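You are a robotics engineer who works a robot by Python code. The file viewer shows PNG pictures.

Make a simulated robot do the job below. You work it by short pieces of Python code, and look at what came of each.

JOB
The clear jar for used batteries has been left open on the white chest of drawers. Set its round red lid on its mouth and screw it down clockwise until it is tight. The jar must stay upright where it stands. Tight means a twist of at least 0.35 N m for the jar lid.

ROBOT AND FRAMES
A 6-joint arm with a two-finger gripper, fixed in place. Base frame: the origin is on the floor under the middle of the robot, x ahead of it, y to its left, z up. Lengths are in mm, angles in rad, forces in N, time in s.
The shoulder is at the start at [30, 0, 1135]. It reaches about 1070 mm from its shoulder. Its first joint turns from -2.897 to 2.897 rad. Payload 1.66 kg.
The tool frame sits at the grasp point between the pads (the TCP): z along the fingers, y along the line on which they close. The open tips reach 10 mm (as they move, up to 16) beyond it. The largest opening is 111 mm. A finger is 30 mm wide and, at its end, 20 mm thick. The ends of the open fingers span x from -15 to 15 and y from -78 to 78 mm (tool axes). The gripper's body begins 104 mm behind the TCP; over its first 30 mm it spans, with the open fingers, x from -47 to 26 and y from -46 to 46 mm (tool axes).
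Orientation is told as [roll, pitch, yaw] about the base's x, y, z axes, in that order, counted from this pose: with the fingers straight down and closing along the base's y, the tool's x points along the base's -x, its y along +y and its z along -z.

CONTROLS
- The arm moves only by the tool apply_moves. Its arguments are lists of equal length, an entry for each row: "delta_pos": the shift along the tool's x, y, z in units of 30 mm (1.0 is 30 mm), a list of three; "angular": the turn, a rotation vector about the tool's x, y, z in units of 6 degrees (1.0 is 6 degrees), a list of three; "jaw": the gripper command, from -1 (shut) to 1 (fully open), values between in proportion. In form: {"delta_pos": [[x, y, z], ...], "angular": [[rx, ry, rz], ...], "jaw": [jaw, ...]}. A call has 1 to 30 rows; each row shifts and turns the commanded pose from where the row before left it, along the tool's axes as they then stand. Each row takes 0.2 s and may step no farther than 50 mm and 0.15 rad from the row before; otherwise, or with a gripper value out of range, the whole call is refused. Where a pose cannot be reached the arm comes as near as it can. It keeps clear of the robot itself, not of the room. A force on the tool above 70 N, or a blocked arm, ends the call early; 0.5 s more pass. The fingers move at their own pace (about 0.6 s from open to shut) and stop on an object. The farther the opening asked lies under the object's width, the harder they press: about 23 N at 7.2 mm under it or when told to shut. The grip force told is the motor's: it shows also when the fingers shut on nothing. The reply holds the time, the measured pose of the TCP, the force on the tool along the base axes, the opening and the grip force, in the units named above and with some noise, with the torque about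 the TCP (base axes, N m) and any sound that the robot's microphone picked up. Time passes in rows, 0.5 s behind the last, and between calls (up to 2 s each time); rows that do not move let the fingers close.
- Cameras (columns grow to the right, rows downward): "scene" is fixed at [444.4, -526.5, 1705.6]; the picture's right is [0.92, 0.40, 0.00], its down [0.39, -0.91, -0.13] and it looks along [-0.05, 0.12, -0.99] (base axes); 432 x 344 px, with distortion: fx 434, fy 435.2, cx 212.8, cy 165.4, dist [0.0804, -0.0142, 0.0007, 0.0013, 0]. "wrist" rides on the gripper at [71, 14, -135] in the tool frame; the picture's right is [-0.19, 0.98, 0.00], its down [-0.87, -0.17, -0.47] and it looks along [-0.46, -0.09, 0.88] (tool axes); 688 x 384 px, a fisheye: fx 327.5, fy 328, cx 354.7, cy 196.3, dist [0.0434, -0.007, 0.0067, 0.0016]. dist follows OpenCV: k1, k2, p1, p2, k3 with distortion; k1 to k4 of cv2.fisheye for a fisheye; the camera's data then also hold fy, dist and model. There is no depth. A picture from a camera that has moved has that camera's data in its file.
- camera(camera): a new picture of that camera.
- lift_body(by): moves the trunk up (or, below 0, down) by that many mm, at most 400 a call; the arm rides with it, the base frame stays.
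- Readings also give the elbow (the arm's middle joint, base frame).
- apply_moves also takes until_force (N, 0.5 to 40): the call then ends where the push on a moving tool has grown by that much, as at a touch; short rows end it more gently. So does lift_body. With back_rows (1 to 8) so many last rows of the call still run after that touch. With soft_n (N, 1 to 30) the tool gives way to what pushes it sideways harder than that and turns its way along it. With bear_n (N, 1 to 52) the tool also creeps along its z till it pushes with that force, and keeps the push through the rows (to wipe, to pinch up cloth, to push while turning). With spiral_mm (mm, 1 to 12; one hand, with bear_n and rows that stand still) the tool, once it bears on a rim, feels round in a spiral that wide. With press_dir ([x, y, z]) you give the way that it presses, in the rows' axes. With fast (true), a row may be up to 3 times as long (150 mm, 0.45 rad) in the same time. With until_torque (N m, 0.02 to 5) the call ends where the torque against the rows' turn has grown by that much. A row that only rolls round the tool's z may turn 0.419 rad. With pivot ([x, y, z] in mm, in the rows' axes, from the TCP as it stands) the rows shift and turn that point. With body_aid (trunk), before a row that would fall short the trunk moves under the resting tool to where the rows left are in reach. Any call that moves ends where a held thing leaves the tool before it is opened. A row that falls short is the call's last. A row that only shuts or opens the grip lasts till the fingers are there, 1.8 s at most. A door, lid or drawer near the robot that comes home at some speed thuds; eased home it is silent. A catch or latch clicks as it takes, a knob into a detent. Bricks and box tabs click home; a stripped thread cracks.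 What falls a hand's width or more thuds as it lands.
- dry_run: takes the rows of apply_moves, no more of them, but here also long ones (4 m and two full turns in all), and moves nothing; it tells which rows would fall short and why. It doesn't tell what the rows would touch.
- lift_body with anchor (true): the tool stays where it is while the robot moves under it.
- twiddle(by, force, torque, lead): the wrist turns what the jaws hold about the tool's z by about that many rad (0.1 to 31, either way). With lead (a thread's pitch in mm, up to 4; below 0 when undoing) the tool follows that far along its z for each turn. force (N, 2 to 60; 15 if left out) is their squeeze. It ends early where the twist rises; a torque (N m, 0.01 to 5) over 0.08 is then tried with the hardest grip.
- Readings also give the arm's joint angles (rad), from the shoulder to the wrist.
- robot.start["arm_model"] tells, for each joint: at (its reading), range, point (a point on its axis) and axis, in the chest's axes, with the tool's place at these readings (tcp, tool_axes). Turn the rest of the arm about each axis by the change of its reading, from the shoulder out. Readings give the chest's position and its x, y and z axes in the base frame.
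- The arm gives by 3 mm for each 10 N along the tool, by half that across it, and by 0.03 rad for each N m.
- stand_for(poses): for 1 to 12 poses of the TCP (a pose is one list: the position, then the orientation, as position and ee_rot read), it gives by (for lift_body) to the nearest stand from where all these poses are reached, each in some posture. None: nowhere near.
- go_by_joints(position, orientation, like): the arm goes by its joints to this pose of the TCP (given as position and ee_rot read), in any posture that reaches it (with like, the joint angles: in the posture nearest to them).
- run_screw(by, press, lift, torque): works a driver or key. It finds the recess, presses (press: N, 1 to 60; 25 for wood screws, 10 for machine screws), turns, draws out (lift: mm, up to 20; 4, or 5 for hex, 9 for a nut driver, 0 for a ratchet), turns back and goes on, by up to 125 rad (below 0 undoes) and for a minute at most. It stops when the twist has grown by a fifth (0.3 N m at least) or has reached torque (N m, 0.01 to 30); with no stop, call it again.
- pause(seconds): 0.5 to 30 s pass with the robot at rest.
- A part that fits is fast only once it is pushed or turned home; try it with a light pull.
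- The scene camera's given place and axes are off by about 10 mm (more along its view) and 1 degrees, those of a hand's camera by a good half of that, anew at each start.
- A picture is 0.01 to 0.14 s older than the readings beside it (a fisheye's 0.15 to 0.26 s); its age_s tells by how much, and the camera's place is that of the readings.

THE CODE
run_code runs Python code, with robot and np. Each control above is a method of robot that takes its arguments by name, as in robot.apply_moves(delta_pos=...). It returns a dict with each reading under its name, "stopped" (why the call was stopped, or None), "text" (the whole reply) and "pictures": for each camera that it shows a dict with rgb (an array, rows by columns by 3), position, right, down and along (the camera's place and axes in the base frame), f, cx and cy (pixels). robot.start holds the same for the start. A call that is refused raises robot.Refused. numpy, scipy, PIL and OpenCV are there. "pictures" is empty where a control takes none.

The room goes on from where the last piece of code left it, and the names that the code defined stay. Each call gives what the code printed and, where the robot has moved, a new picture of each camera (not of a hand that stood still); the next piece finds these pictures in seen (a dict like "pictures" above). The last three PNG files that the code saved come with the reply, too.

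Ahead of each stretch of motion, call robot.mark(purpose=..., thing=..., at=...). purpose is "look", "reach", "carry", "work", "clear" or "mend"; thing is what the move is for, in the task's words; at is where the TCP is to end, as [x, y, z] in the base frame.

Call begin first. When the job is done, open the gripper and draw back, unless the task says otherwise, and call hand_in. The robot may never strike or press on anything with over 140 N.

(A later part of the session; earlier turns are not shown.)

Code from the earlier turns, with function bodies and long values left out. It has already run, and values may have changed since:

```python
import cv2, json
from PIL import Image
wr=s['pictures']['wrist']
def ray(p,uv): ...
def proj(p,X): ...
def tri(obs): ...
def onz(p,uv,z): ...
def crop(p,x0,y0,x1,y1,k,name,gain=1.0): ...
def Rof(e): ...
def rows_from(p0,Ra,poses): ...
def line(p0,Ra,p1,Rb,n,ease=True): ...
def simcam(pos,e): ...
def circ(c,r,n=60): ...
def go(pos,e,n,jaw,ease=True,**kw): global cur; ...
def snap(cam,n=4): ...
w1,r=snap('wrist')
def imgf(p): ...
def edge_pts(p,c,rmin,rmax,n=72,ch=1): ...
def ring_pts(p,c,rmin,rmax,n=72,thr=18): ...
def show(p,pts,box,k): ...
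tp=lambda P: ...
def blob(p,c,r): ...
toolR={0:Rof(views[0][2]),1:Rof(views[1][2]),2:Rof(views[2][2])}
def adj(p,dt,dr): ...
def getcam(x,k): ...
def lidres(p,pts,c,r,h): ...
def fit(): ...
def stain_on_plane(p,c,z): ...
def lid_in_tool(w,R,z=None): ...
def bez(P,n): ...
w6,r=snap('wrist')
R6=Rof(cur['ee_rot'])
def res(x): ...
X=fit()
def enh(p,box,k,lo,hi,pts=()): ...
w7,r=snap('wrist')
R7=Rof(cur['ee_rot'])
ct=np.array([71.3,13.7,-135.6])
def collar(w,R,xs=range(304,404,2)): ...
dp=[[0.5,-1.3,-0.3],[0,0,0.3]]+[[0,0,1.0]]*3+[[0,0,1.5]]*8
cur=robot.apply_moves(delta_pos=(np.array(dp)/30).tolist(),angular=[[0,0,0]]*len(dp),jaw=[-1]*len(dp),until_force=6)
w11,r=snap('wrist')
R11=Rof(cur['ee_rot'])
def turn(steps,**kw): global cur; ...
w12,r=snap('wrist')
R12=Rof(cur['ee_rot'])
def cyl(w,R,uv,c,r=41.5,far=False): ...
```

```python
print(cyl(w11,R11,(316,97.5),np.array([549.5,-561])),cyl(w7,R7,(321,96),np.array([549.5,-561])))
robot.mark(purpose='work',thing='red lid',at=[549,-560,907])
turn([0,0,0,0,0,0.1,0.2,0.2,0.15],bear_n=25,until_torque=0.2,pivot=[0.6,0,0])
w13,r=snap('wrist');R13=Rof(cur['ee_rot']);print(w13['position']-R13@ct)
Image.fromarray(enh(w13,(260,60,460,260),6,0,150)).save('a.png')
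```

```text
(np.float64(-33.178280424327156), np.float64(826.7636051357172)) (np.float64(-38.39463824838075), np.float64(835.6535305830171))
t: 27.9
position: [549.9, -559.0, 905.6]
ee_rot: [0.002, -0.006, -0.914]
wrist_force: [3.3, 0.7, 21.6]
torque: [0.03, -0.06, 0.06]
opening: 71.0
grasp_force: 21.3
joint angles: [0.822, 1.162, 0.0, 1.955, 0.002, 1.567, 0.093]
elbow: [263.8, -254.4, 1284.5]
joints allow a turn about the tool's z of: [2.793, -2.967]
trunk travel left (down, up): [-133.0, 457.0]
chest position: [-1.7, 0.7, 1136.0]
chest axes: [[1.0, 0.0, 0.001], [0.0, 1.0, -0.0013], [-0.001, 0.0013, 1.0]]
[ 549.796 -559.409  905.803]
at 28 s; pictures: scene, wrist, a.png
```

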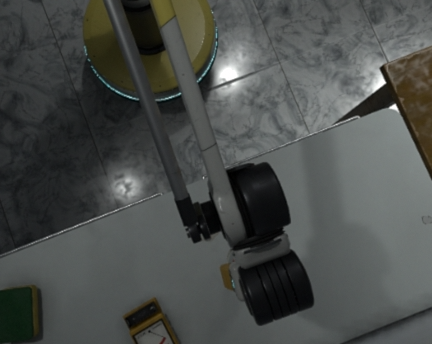

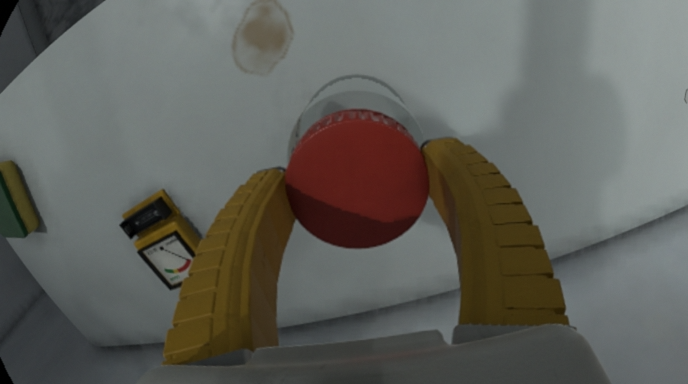

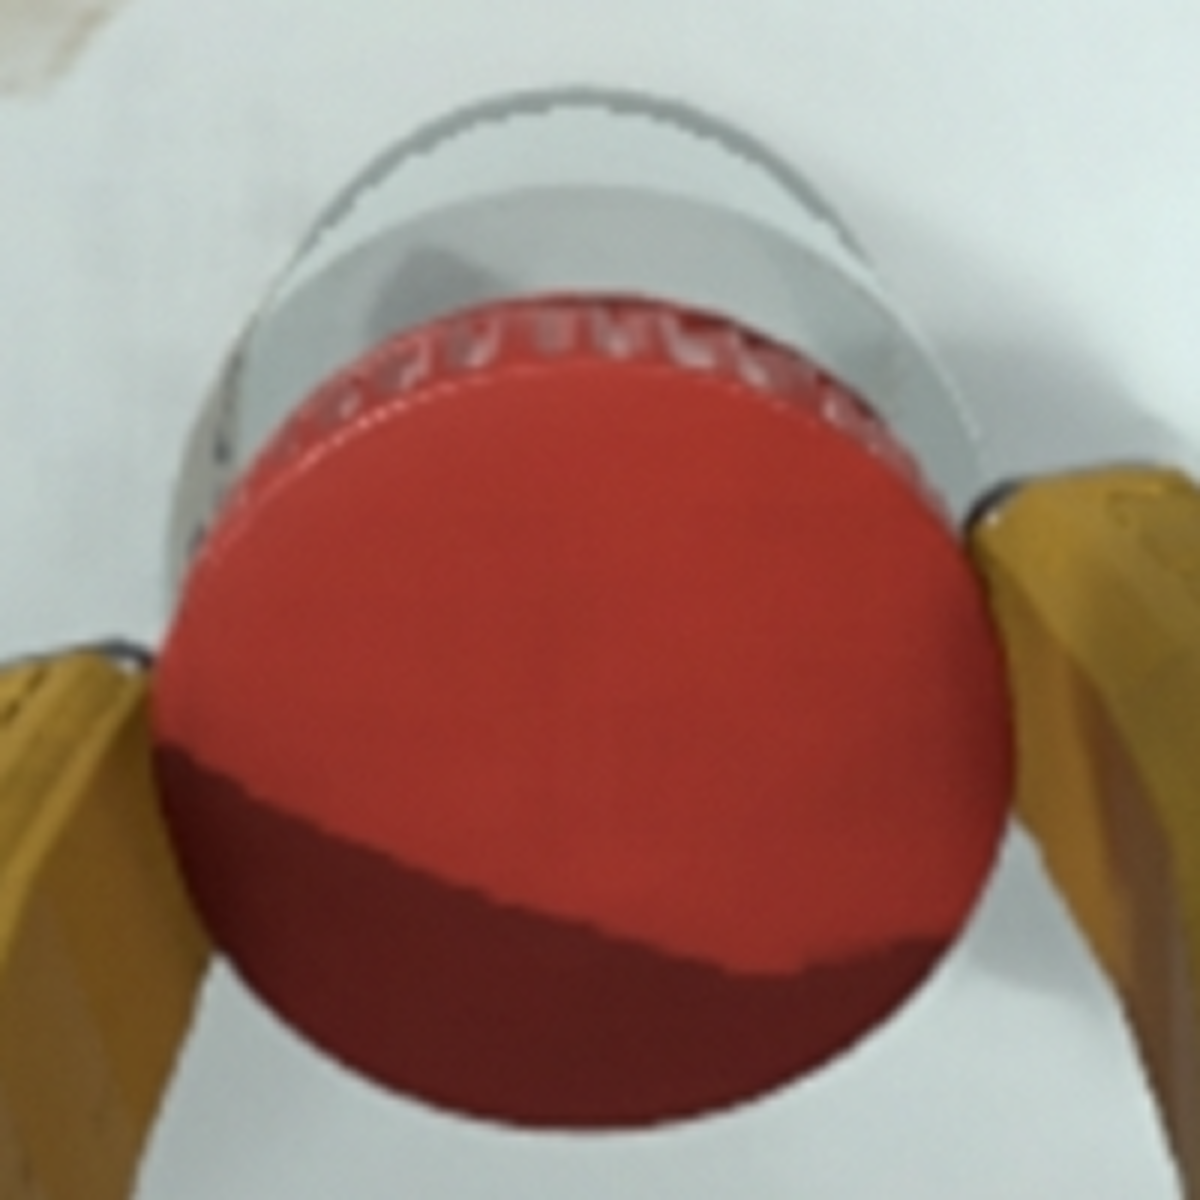

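```python
def top(w,R,z=None,c=(549,-560),half=110,k=3):
    z=X[14]-X[16] if z is None else z
    p=adj(w,R@X[0:3],R@X[3:6]);g=np.arange(-half,half,1/k);xx,yy=np.meshgrid(c[0]+g,c[1]-g)
    u=proj(p,np.stack([xx.ravel(),yy.ravel(),np.full(xx.size,z)],1)).reshape(*xx.shape,2).astype(np.float32)
    im=cv2.remap(np.clip(imgf(w)*1.7,0,255).astype(np.uint8),u[...,0],u[...,1],cv2.INTER_CUBIC)
    for v in range(0,2*half*k,20*k):
        for h in range(0,2*half*k,20*k): cv2.circle(im,(v,h),1,(0,0,255),-1)
    return im
Image.fromarray(np.vstack([np.hstack([top(w6,R6,half=80,k=4),top(w11,R11,half=80,k=4)]),np.hstack([top(w12,R12,half=80,k=4),top(w13,R13,half=80,k=4)])])).save('a.png')
```

```text
at 28 s; pictures: a.png
```

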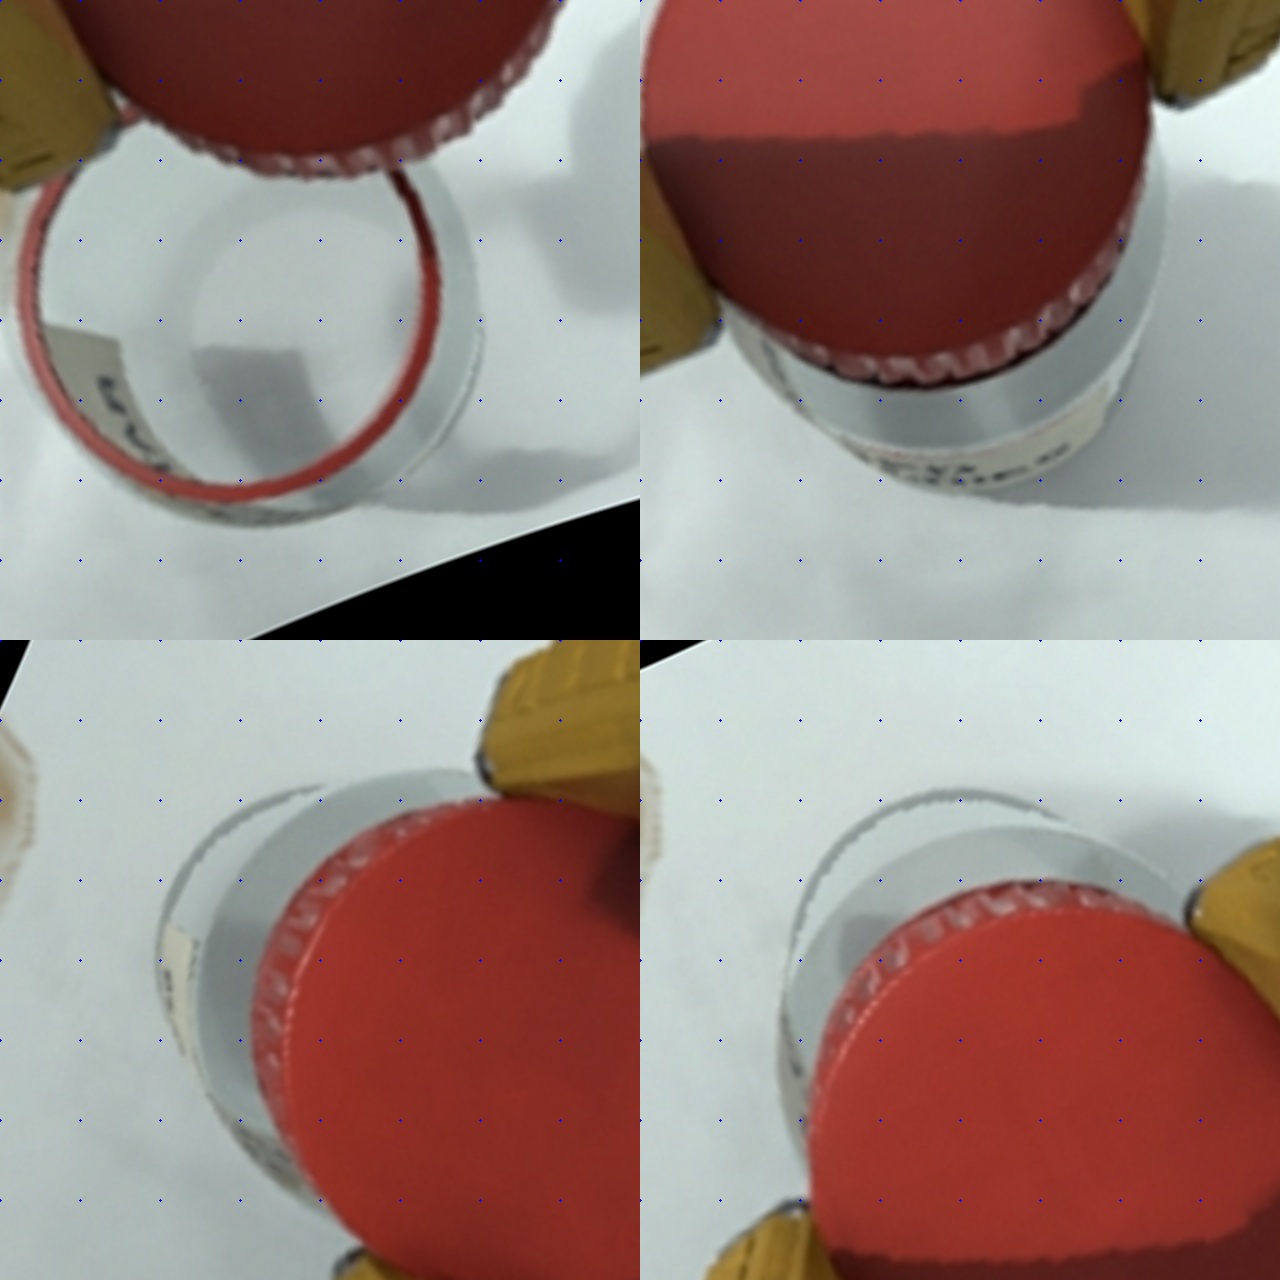

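```python
robot.mark(purpose='work',thing='red lid',at=[549,-560,904])
turn([0.08]+[0.15]*17+[0.1],bear_n=19,until_torque=0.13,pivot=[0.6,0,0])
w14,r=snap('wrist');R14=Rof(cur['ee_rot']);print(w14['position']-R14@ct)
Image.fromarray(enh(w14,(260,60,460,260),6,0,150)).save('a.png')
Image.fromarray(np.hstack([top(w13,R13,half=110,k=3),top(w14,R14,half=110,k=3)])).save('b.png')
```

```text
t: 31.4
position: [547.5, -561.0, 905.4]
ee_rot: [0.001, -0.002, -2.836]
wrist_force: [1.2, -0.6, 5.6]
torque: [0.0, -0.01, -0.02]
opening: 69.4
grasp_force: 21.7
joint angles: [0.824, 1.161, 0.0, 1.953, -0.002, 1.571, 2.012]
elbow: [264.3, -251.6, 1286.2]
joints allow a turn about the tool's z of: [0.873, -4.887]
trunk travel left (down, up): [-133.0, 457.0]
chest position: [0.3, 1.4, 1134.6]
chest axes: [[1.0, 0.0, 0.0003], [0.0, 1.0, -0.0004], [-0.0003, 0.0004, 1.0]]
stopped in row 15: the torque grew by the amount asked; the commanded pose is now the measured one
[ 548.264 -561.097  905.329]
at 31 s; pictures: scene, wrist, a.png, b.png
```

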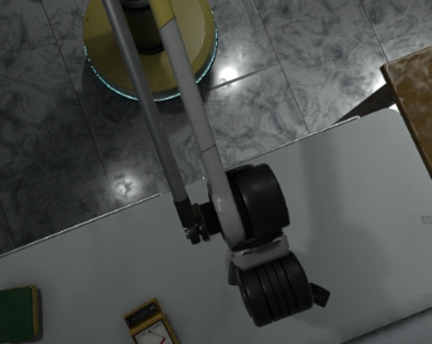

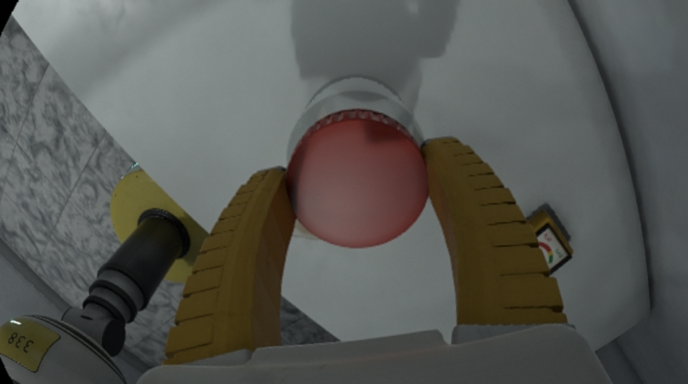

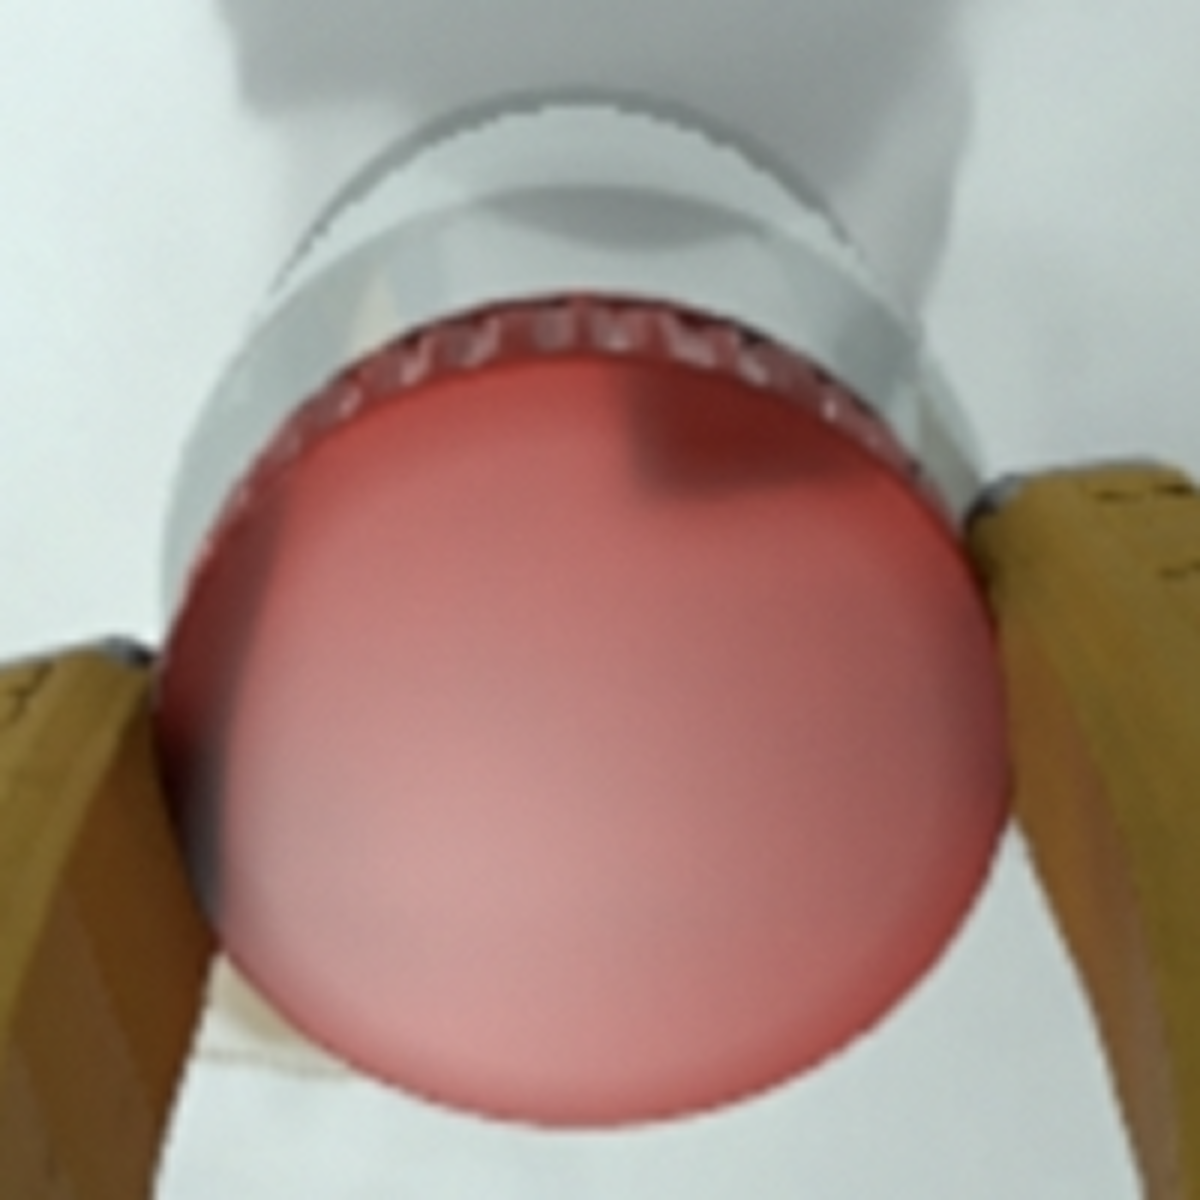

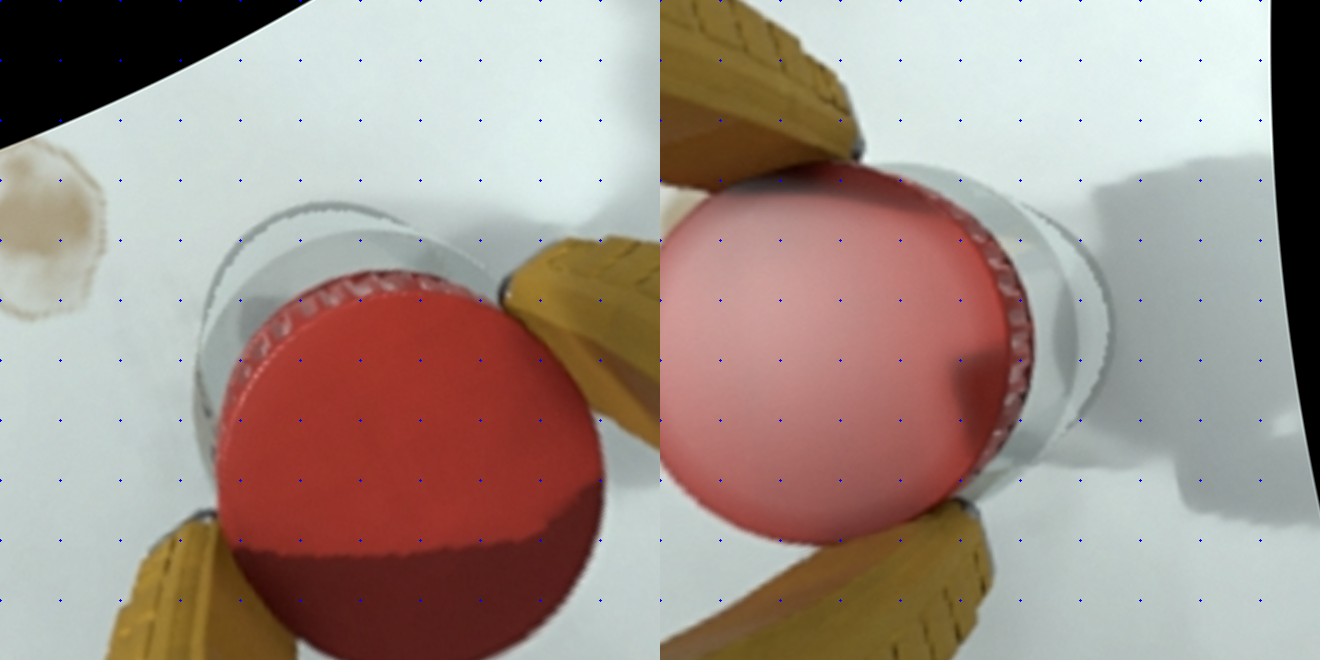

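```python
robot.mark(purpose='work',thing='red lid',at=[548,-561,904])
turn([0]*6+[0.035]*6+[0],bear_n=22,until_torque=0.52,pivot=[0.6,0,0])
w15,r=snap('wrist');R15=Rof(cur['ee_rot']);print(w15['position']-R15@ct)
Image.fromarray(enh(w15,(260,60,460,260),6,0,150)).save('a.png')
Image.fromarray(np.hstack([top(w14,R14,half=80,k=4),top(w15,R15,half=80,k=4)])).save('b.png')
```

```text
t: 34.9
position: [547.4, -559.5, 904.3]
ee_rot: [0.002, -0.003, -3.035]
wrist_force: [0.3, -0.4, 21.7]
torque: [0.03, 0.06, 0.23]
opening: 71.2
grasp_force: 20.8
joint angles: [0.824, 1.166, 0.0, 1.957, -0.003, 1.573, 2.211]
elbow: [263.2, -253.5, 1282.1]
joints allow a turn about the tool's z of: [0.698, -5.236]
trunk travel left (down, up): [-133.0, 457.0]
chest position: [-0.9, 0.8, 1135.1]
chest axes: [[1.0, 0.0, 0.0012], [0.0, 1.0, -0.0012], [-0.0012, 0.0012, 1.0]]
[ 546.672 -560.676  904.487]
at 35 s; pictures: scene, wrist, a.png, b.png
```

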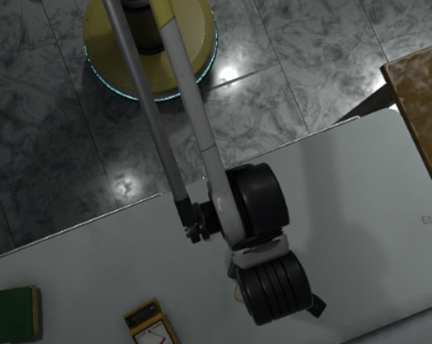

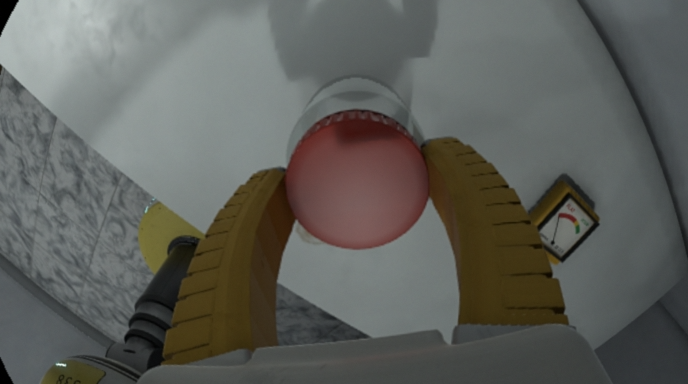

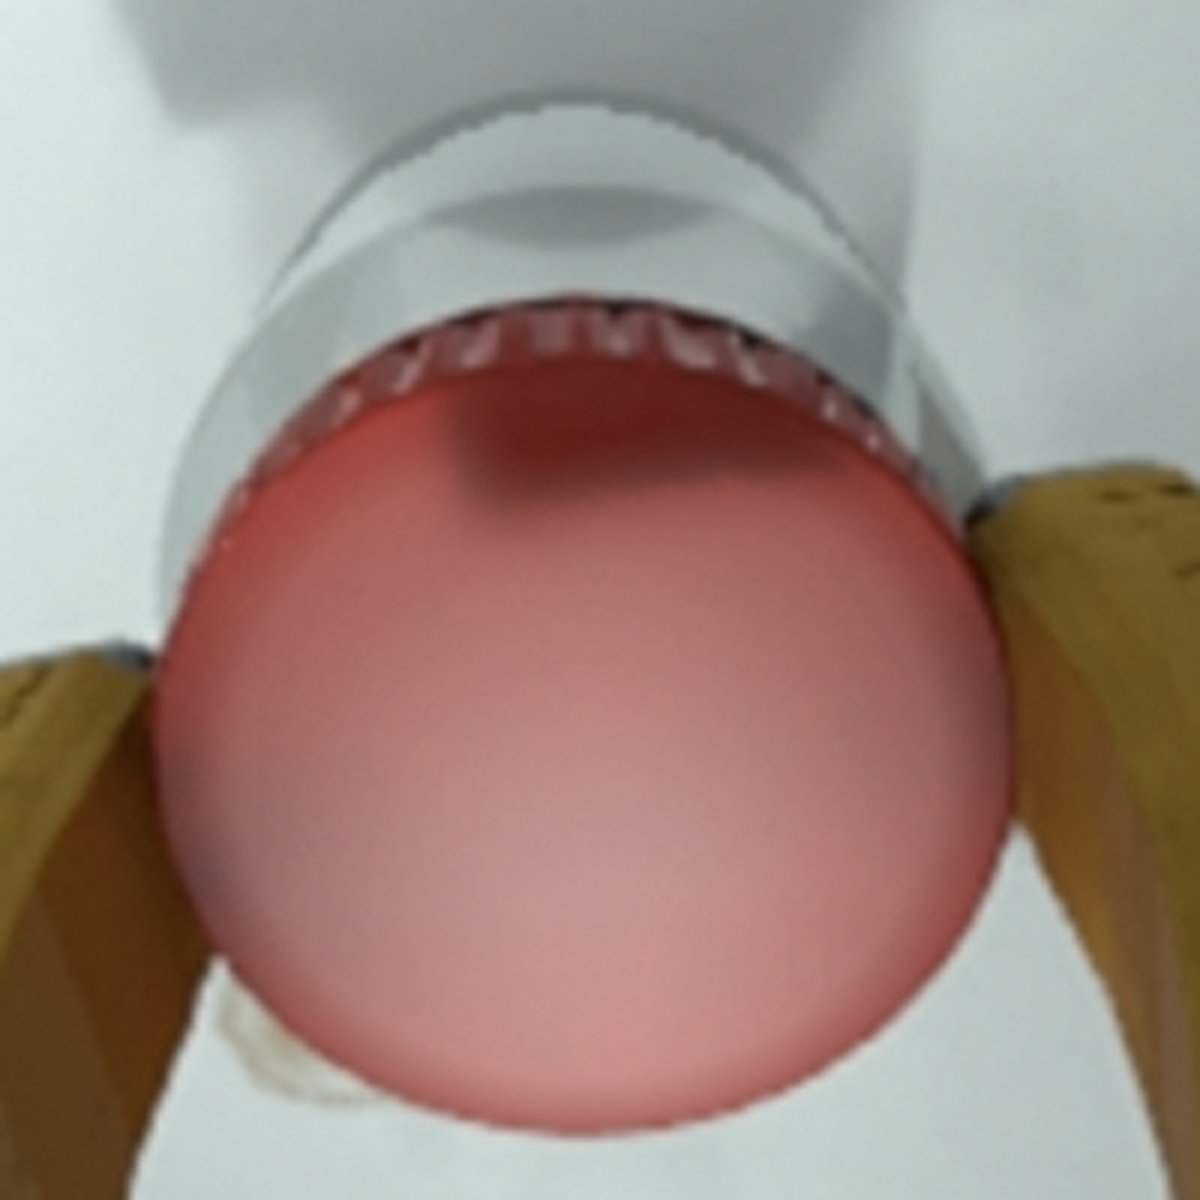

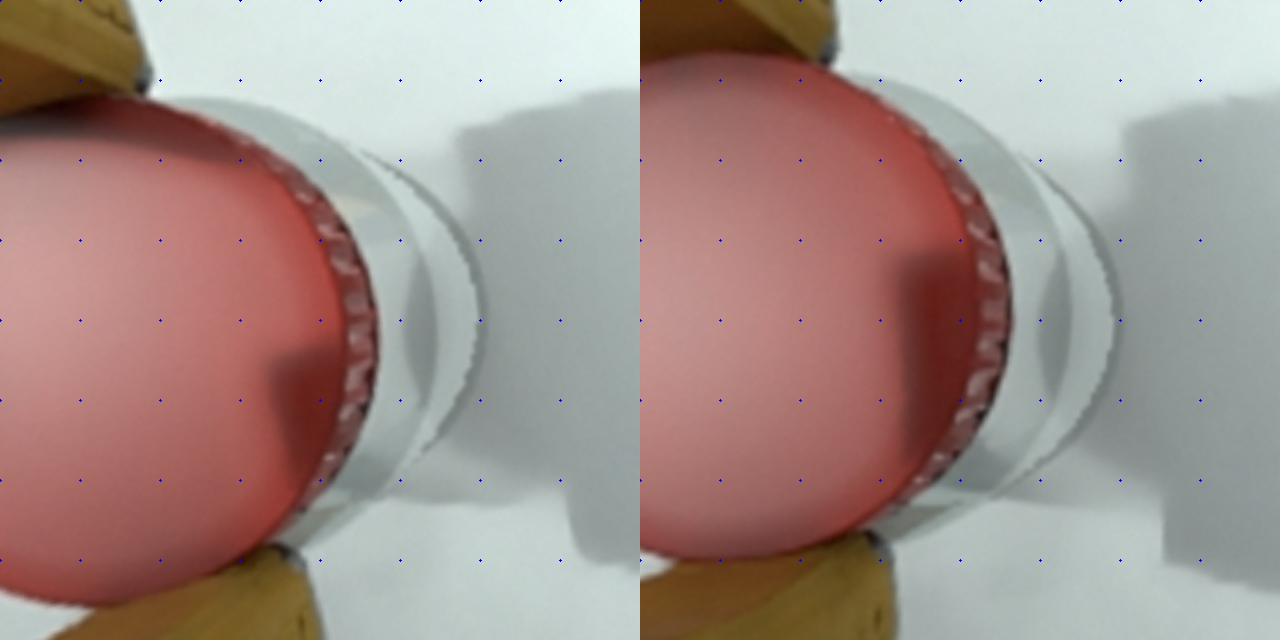

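```python
def lab(w,R,a,c=None):
    p=adj(w,R@X[0:3],R@X[3:6]);c=(w['position']-R@ct+R@np.array([1.2,-.9,0]))[:2]
    return proj(p,[[c[0]+41.5*np.cos(np.radians(a)),c[1]+41.5*np.sin(np.radians(a)),z] for z in np.linspace(810,850,6)])
ims=[]
for w,R in((w14,R14),(w15,R15)):
    ims.append(enh(w,(390,95,440,160),14,50,130,[(lab(w,R,a),col) for a,col in((-55,(255,0,0)),(-65,(0,255,0)),(-75,(0,0,255)),(-85,(255,255,0)))]))
Image.fromarray(np.hstack(ims)).save('a.png')
```

```text
at 35 s; pictures: a.png
```

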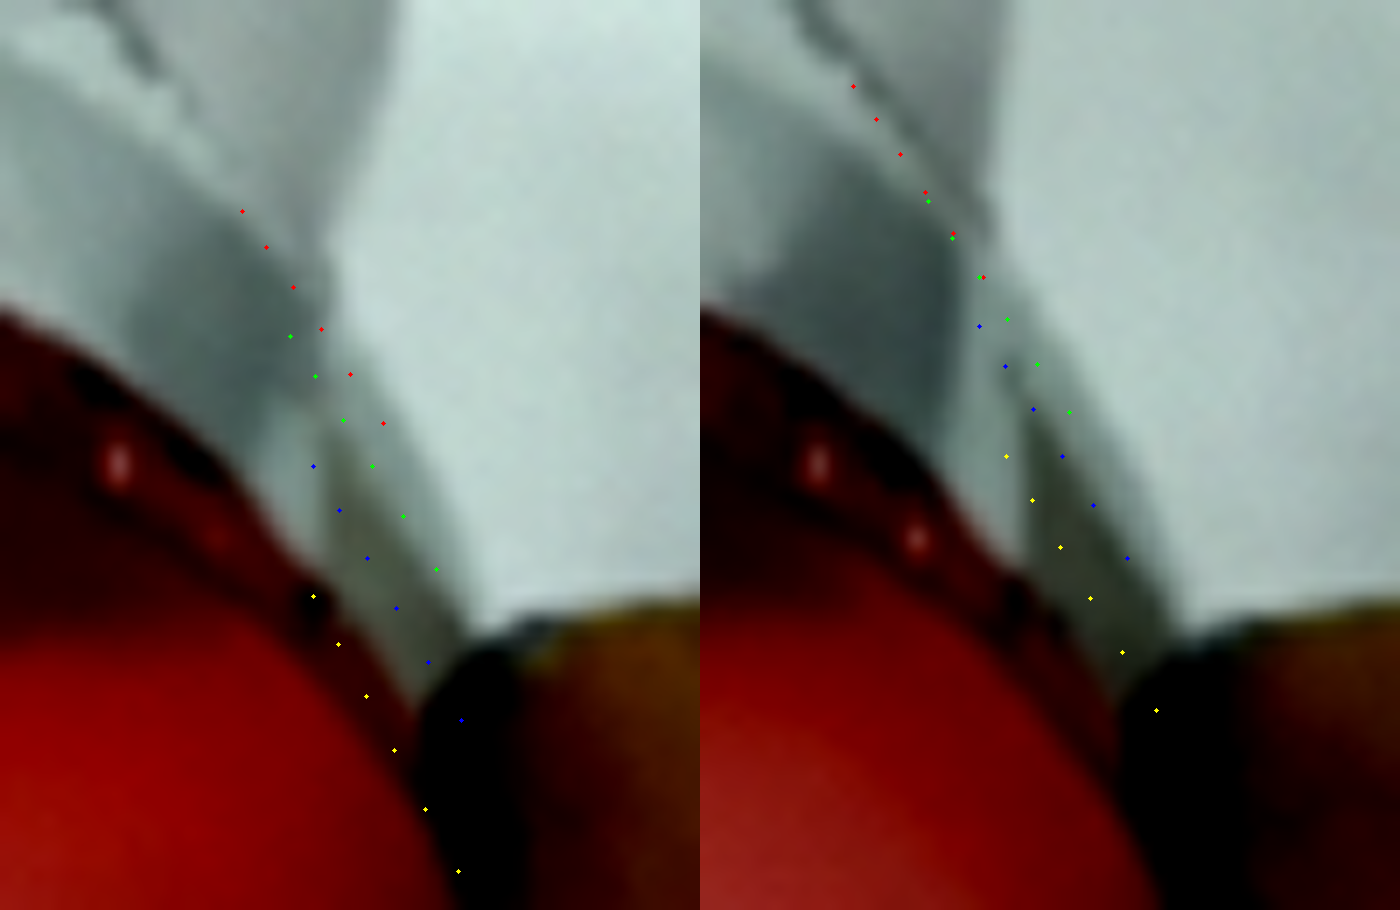

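```python
robot.mark(purpose='mend',thing='clear jar',at=[547.5,-560,906])
turn([0]*4+[-0.1,-0.17,-0.17,-0.17,-0.09,0],bear_n=2,pivot=[0.6,0,0])
w16,r=snap('wrist');R16=Rof(cur['ee_rot']);print(w16['position']-R16@ct)
Image.fromarray(enh(w16,(260,60,460,260),6,0,150)).save('a.png')
def labim(w,R,a0): return enh(w,(390,95,440,160),14,50,130,[(lab(w,R,a0+a),col) for a,col in((10,(255,0,0)),(0,(0,255,0)),(-10,(0,0,255)),(-20,(255,255,0)))])
Image.fromarray(np.hstack([labim(w15,R15,-65),labim(w16,R16,-25)])).save('b.png')
```

```text
t: 37.2
position: [549.4, -560.8, 904.8]
ee_rot: [-0.004, -0.003, -2.345]
wrist_force: [0.1, 0.4, 1.6]
torque: [-0.03, 0.0, 0.0]
opening: 68.7
grasp_force: 22.2
joint angles: [0.824, 1.164, 0.0, 1.95, -0.003, 1.574, 1.524]
elbow: [263.2, -253.5, 1282.1]
joints allow a turn about the tool's z of: [1.396, -4.538]
trunk travel left (down, up): [-133.0, 457.0]
chest position: [0.5, -0.2, 1135.9]
chest axes: [[1.0, 0.0, 0.0001], [0.0, 1.0, -0.0001], [-0.0001, 0.0001, 1.0]]
[ 547.584 -561.611  905.87 ]
at 37 s; pictures: scene, wrist, a.png, b.png
```

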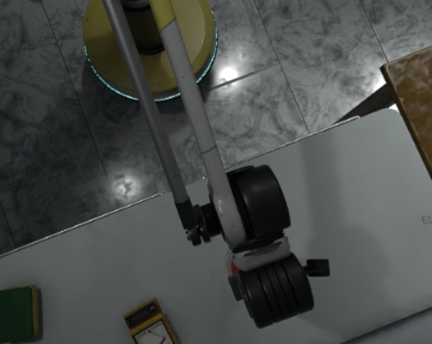

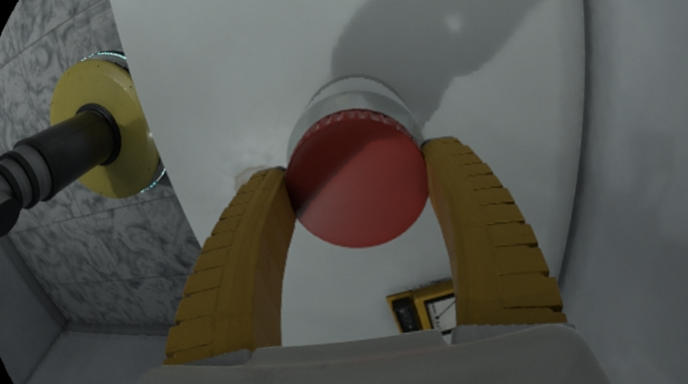

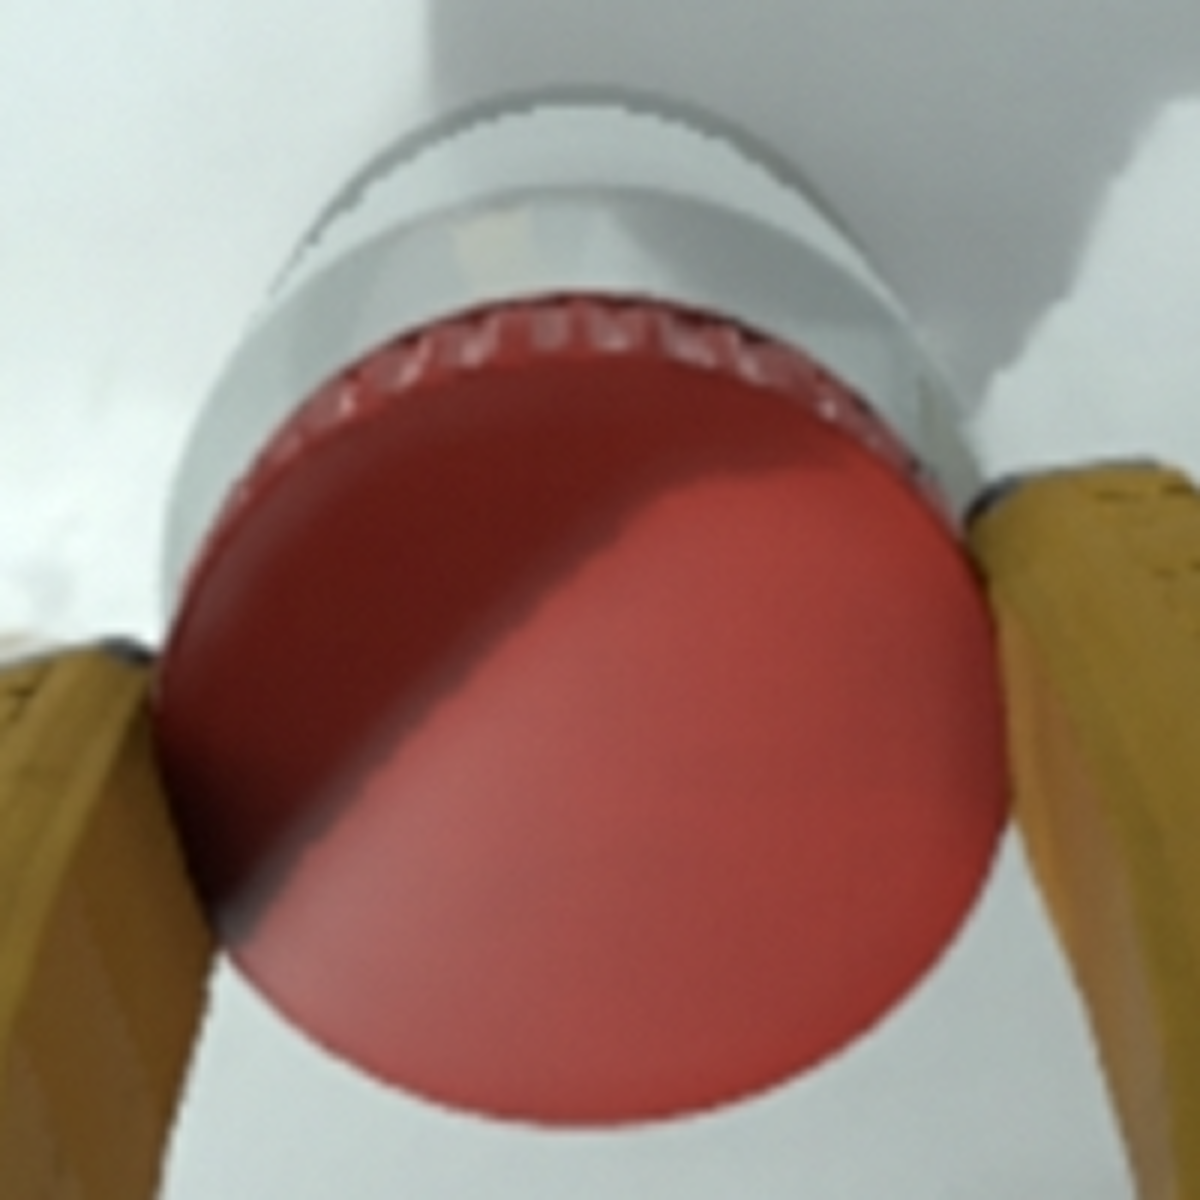

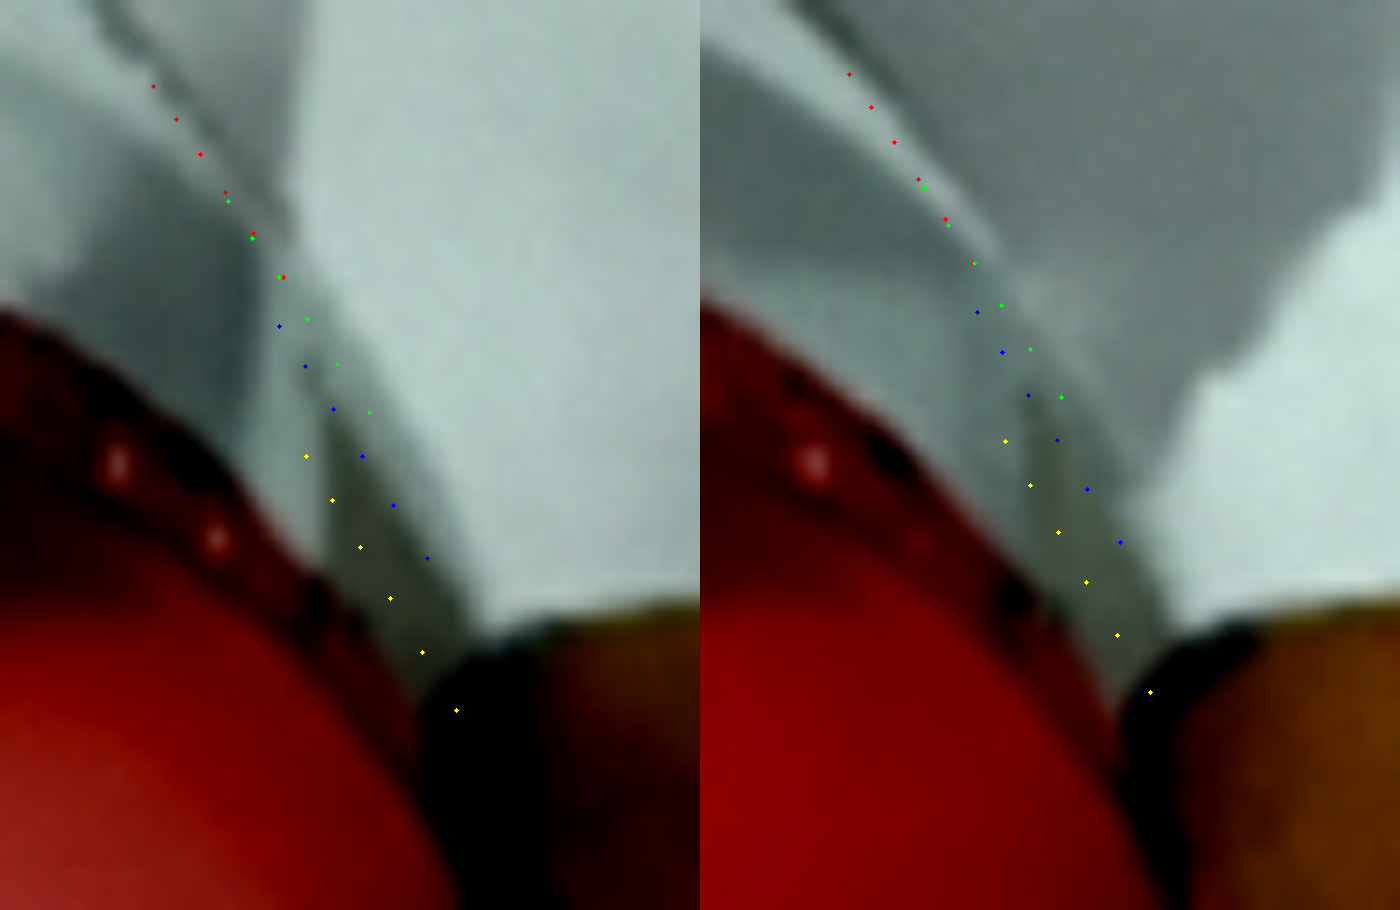

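```python
robot.mark(purpose='work',thing='red lid',at=[548,-561,903])
turn([0]*7,bear_n=30)
if cur['position'][2]>901.5 and cur['wrist_force'][2]>27.5:
    turn([0]*5,bear_n=40)
w17,r=snap('wrist');R17=Rof(cur['ee_rot']);print(w17['position']-R17@ct)
Image.fromarray(enh(w17,(260,60,460,260),6,0,150)).save('a.png')
```

```text
t: 39.1
position: [549.0, -560.6, 896.8]
ee_rot: [-0.002, -0.005, -2.348]
wrist_force: [1.8, -1.2, 16.2]
mean force: [1.85, -2.01, 19.41]
torque: [-0.03, -0.04, -0.06]
opening: 70.9
grasp_force: 21.0
joint angles: [0.824, 1.178, 0.0, 1.967, -0.003, 1.571, 1.524]
elbow: [267.3, -253.6, 1281.5]
joints allow a turn about the tool's z of: [1.396, -4.538]
trunk travel left (down, up): [-133.0, 457.0]
chest position: [-1.0, 0.3, 1134.9]
chest axes: [[1.0, 0.0, 0.0008], [0.0, 1.0, -0.0008], [-0.0008, 0.0008, 1.0]]
[ 547.564 -561.613  895.986]
at 39 s; pictures: scene, wrist, a.png
```

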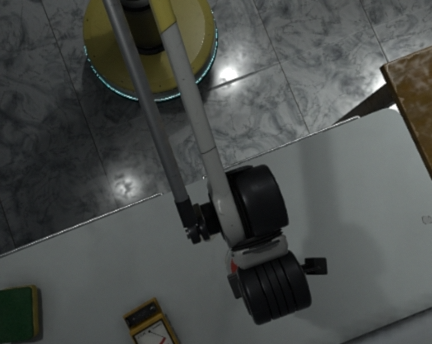

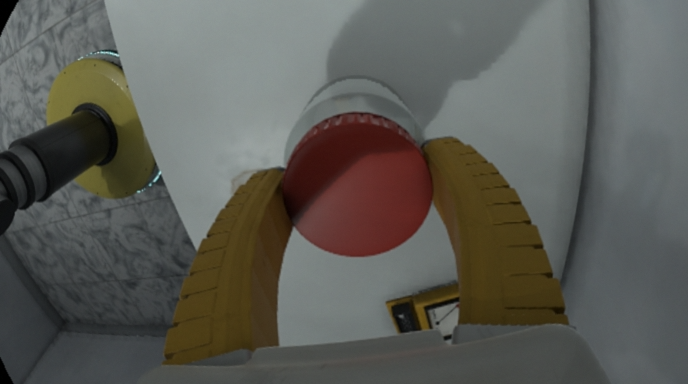

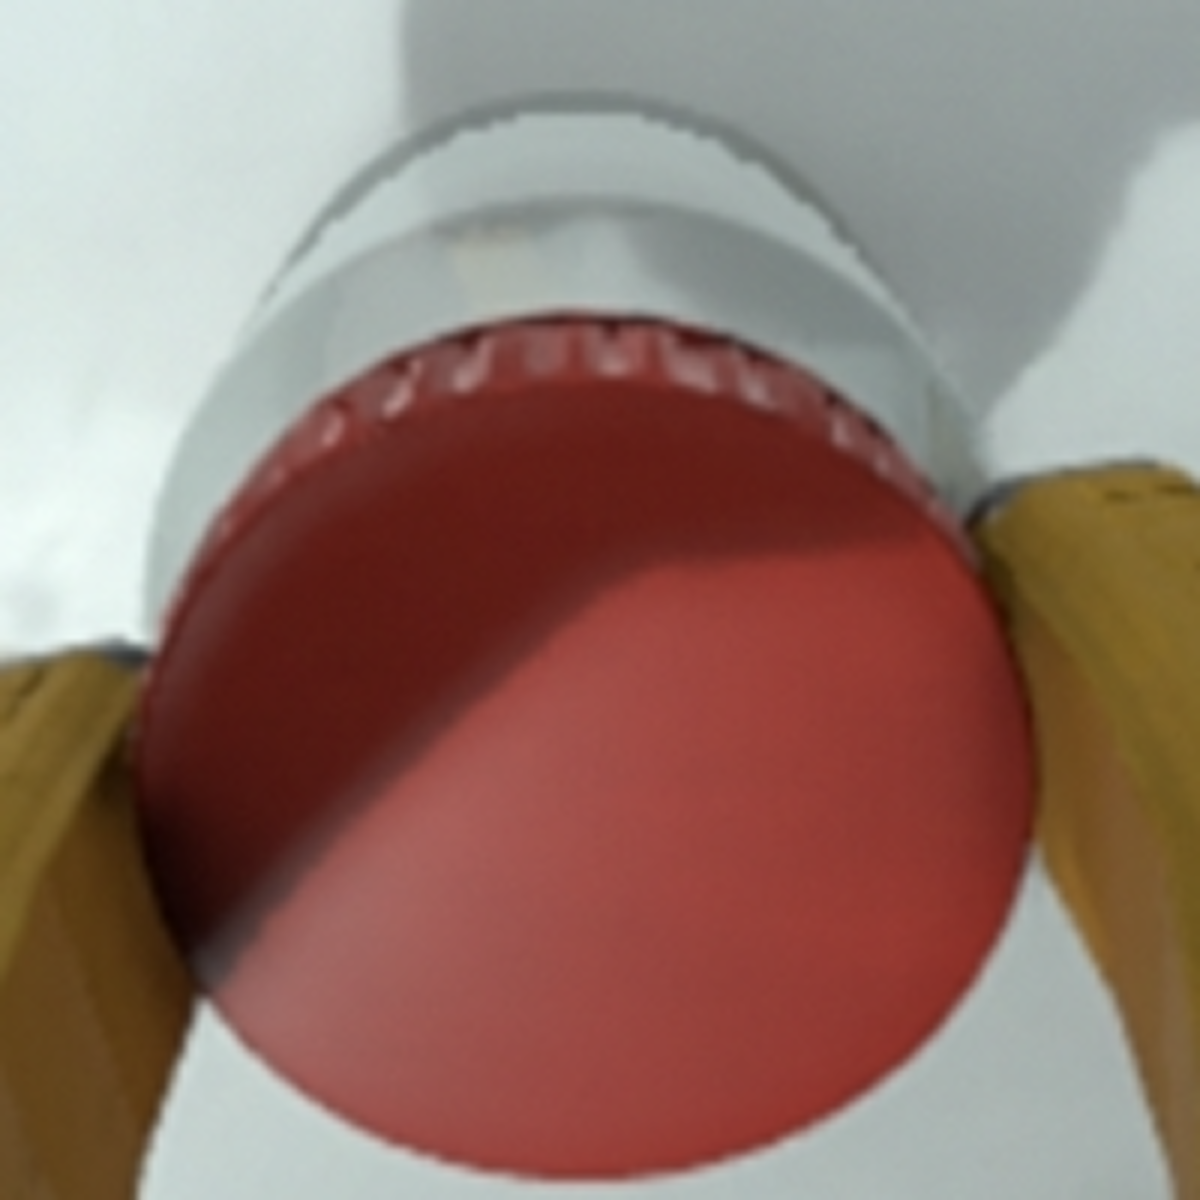

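```python
robot.mark(purpose='reach',thing='red lid',at=[549,-561,923])
jo=2*86/111-1;jn=2*52/111-1
dp=[[0,0,-3],[0,0,-2.5],[0,0,0],[0.3,0,-8],[0.3,0,-11],[0,0,-8],[0,0,0],[0,0,0]]
jaw=[-1,-1,jo,jo,jo,jo,jo,jn]
cur=robot.apply_moves(delta_pos=(np.array(dp)/30).tolist(),angular=[[0,0,0]]*len(dp),jaw=jaw);print(cur['text'])
w18,r=snap('wrist');R18=Rof(cur['ee_rot']);print(w18['position']-R18@ct)
Image.fromarray(enh(w18,(260,60,460,260),6,0,150)).save('a.png')
```

```text
t: 41.6
position: [550.3, -560.7, 921.9]
ee_rot: [-0.003, -0.005, -2.348]
wrist_force: [0.1, -0.3, 1.8]
mean force: [-0.11, -0.11, 1.16]
torque: [-0.01, 0.0, 0.0]
opening: 53.0
grasp_force: 2.3
joint angles: [0.822, 1.141, 0.0, 1.922, -0.003, 1.573, 1.524]
elbow: [260.7, -248.0, 1290.0]
joints allow a turn about the tool's z of: [1.396, -4.538]
trunk travel left (down, up): [-133.0, 457.0]
chest position: [0.2, 0.2, 1136.1]
chest axes: [[1.0, 0.0, 0.0001], [0.0, 1.0, -0.0001], [-0.0001, 0.0001, 1.0]]
[ 548.867 -560.718  923.   ]
at 42 s; pictures: scene, wrist, a.png
```

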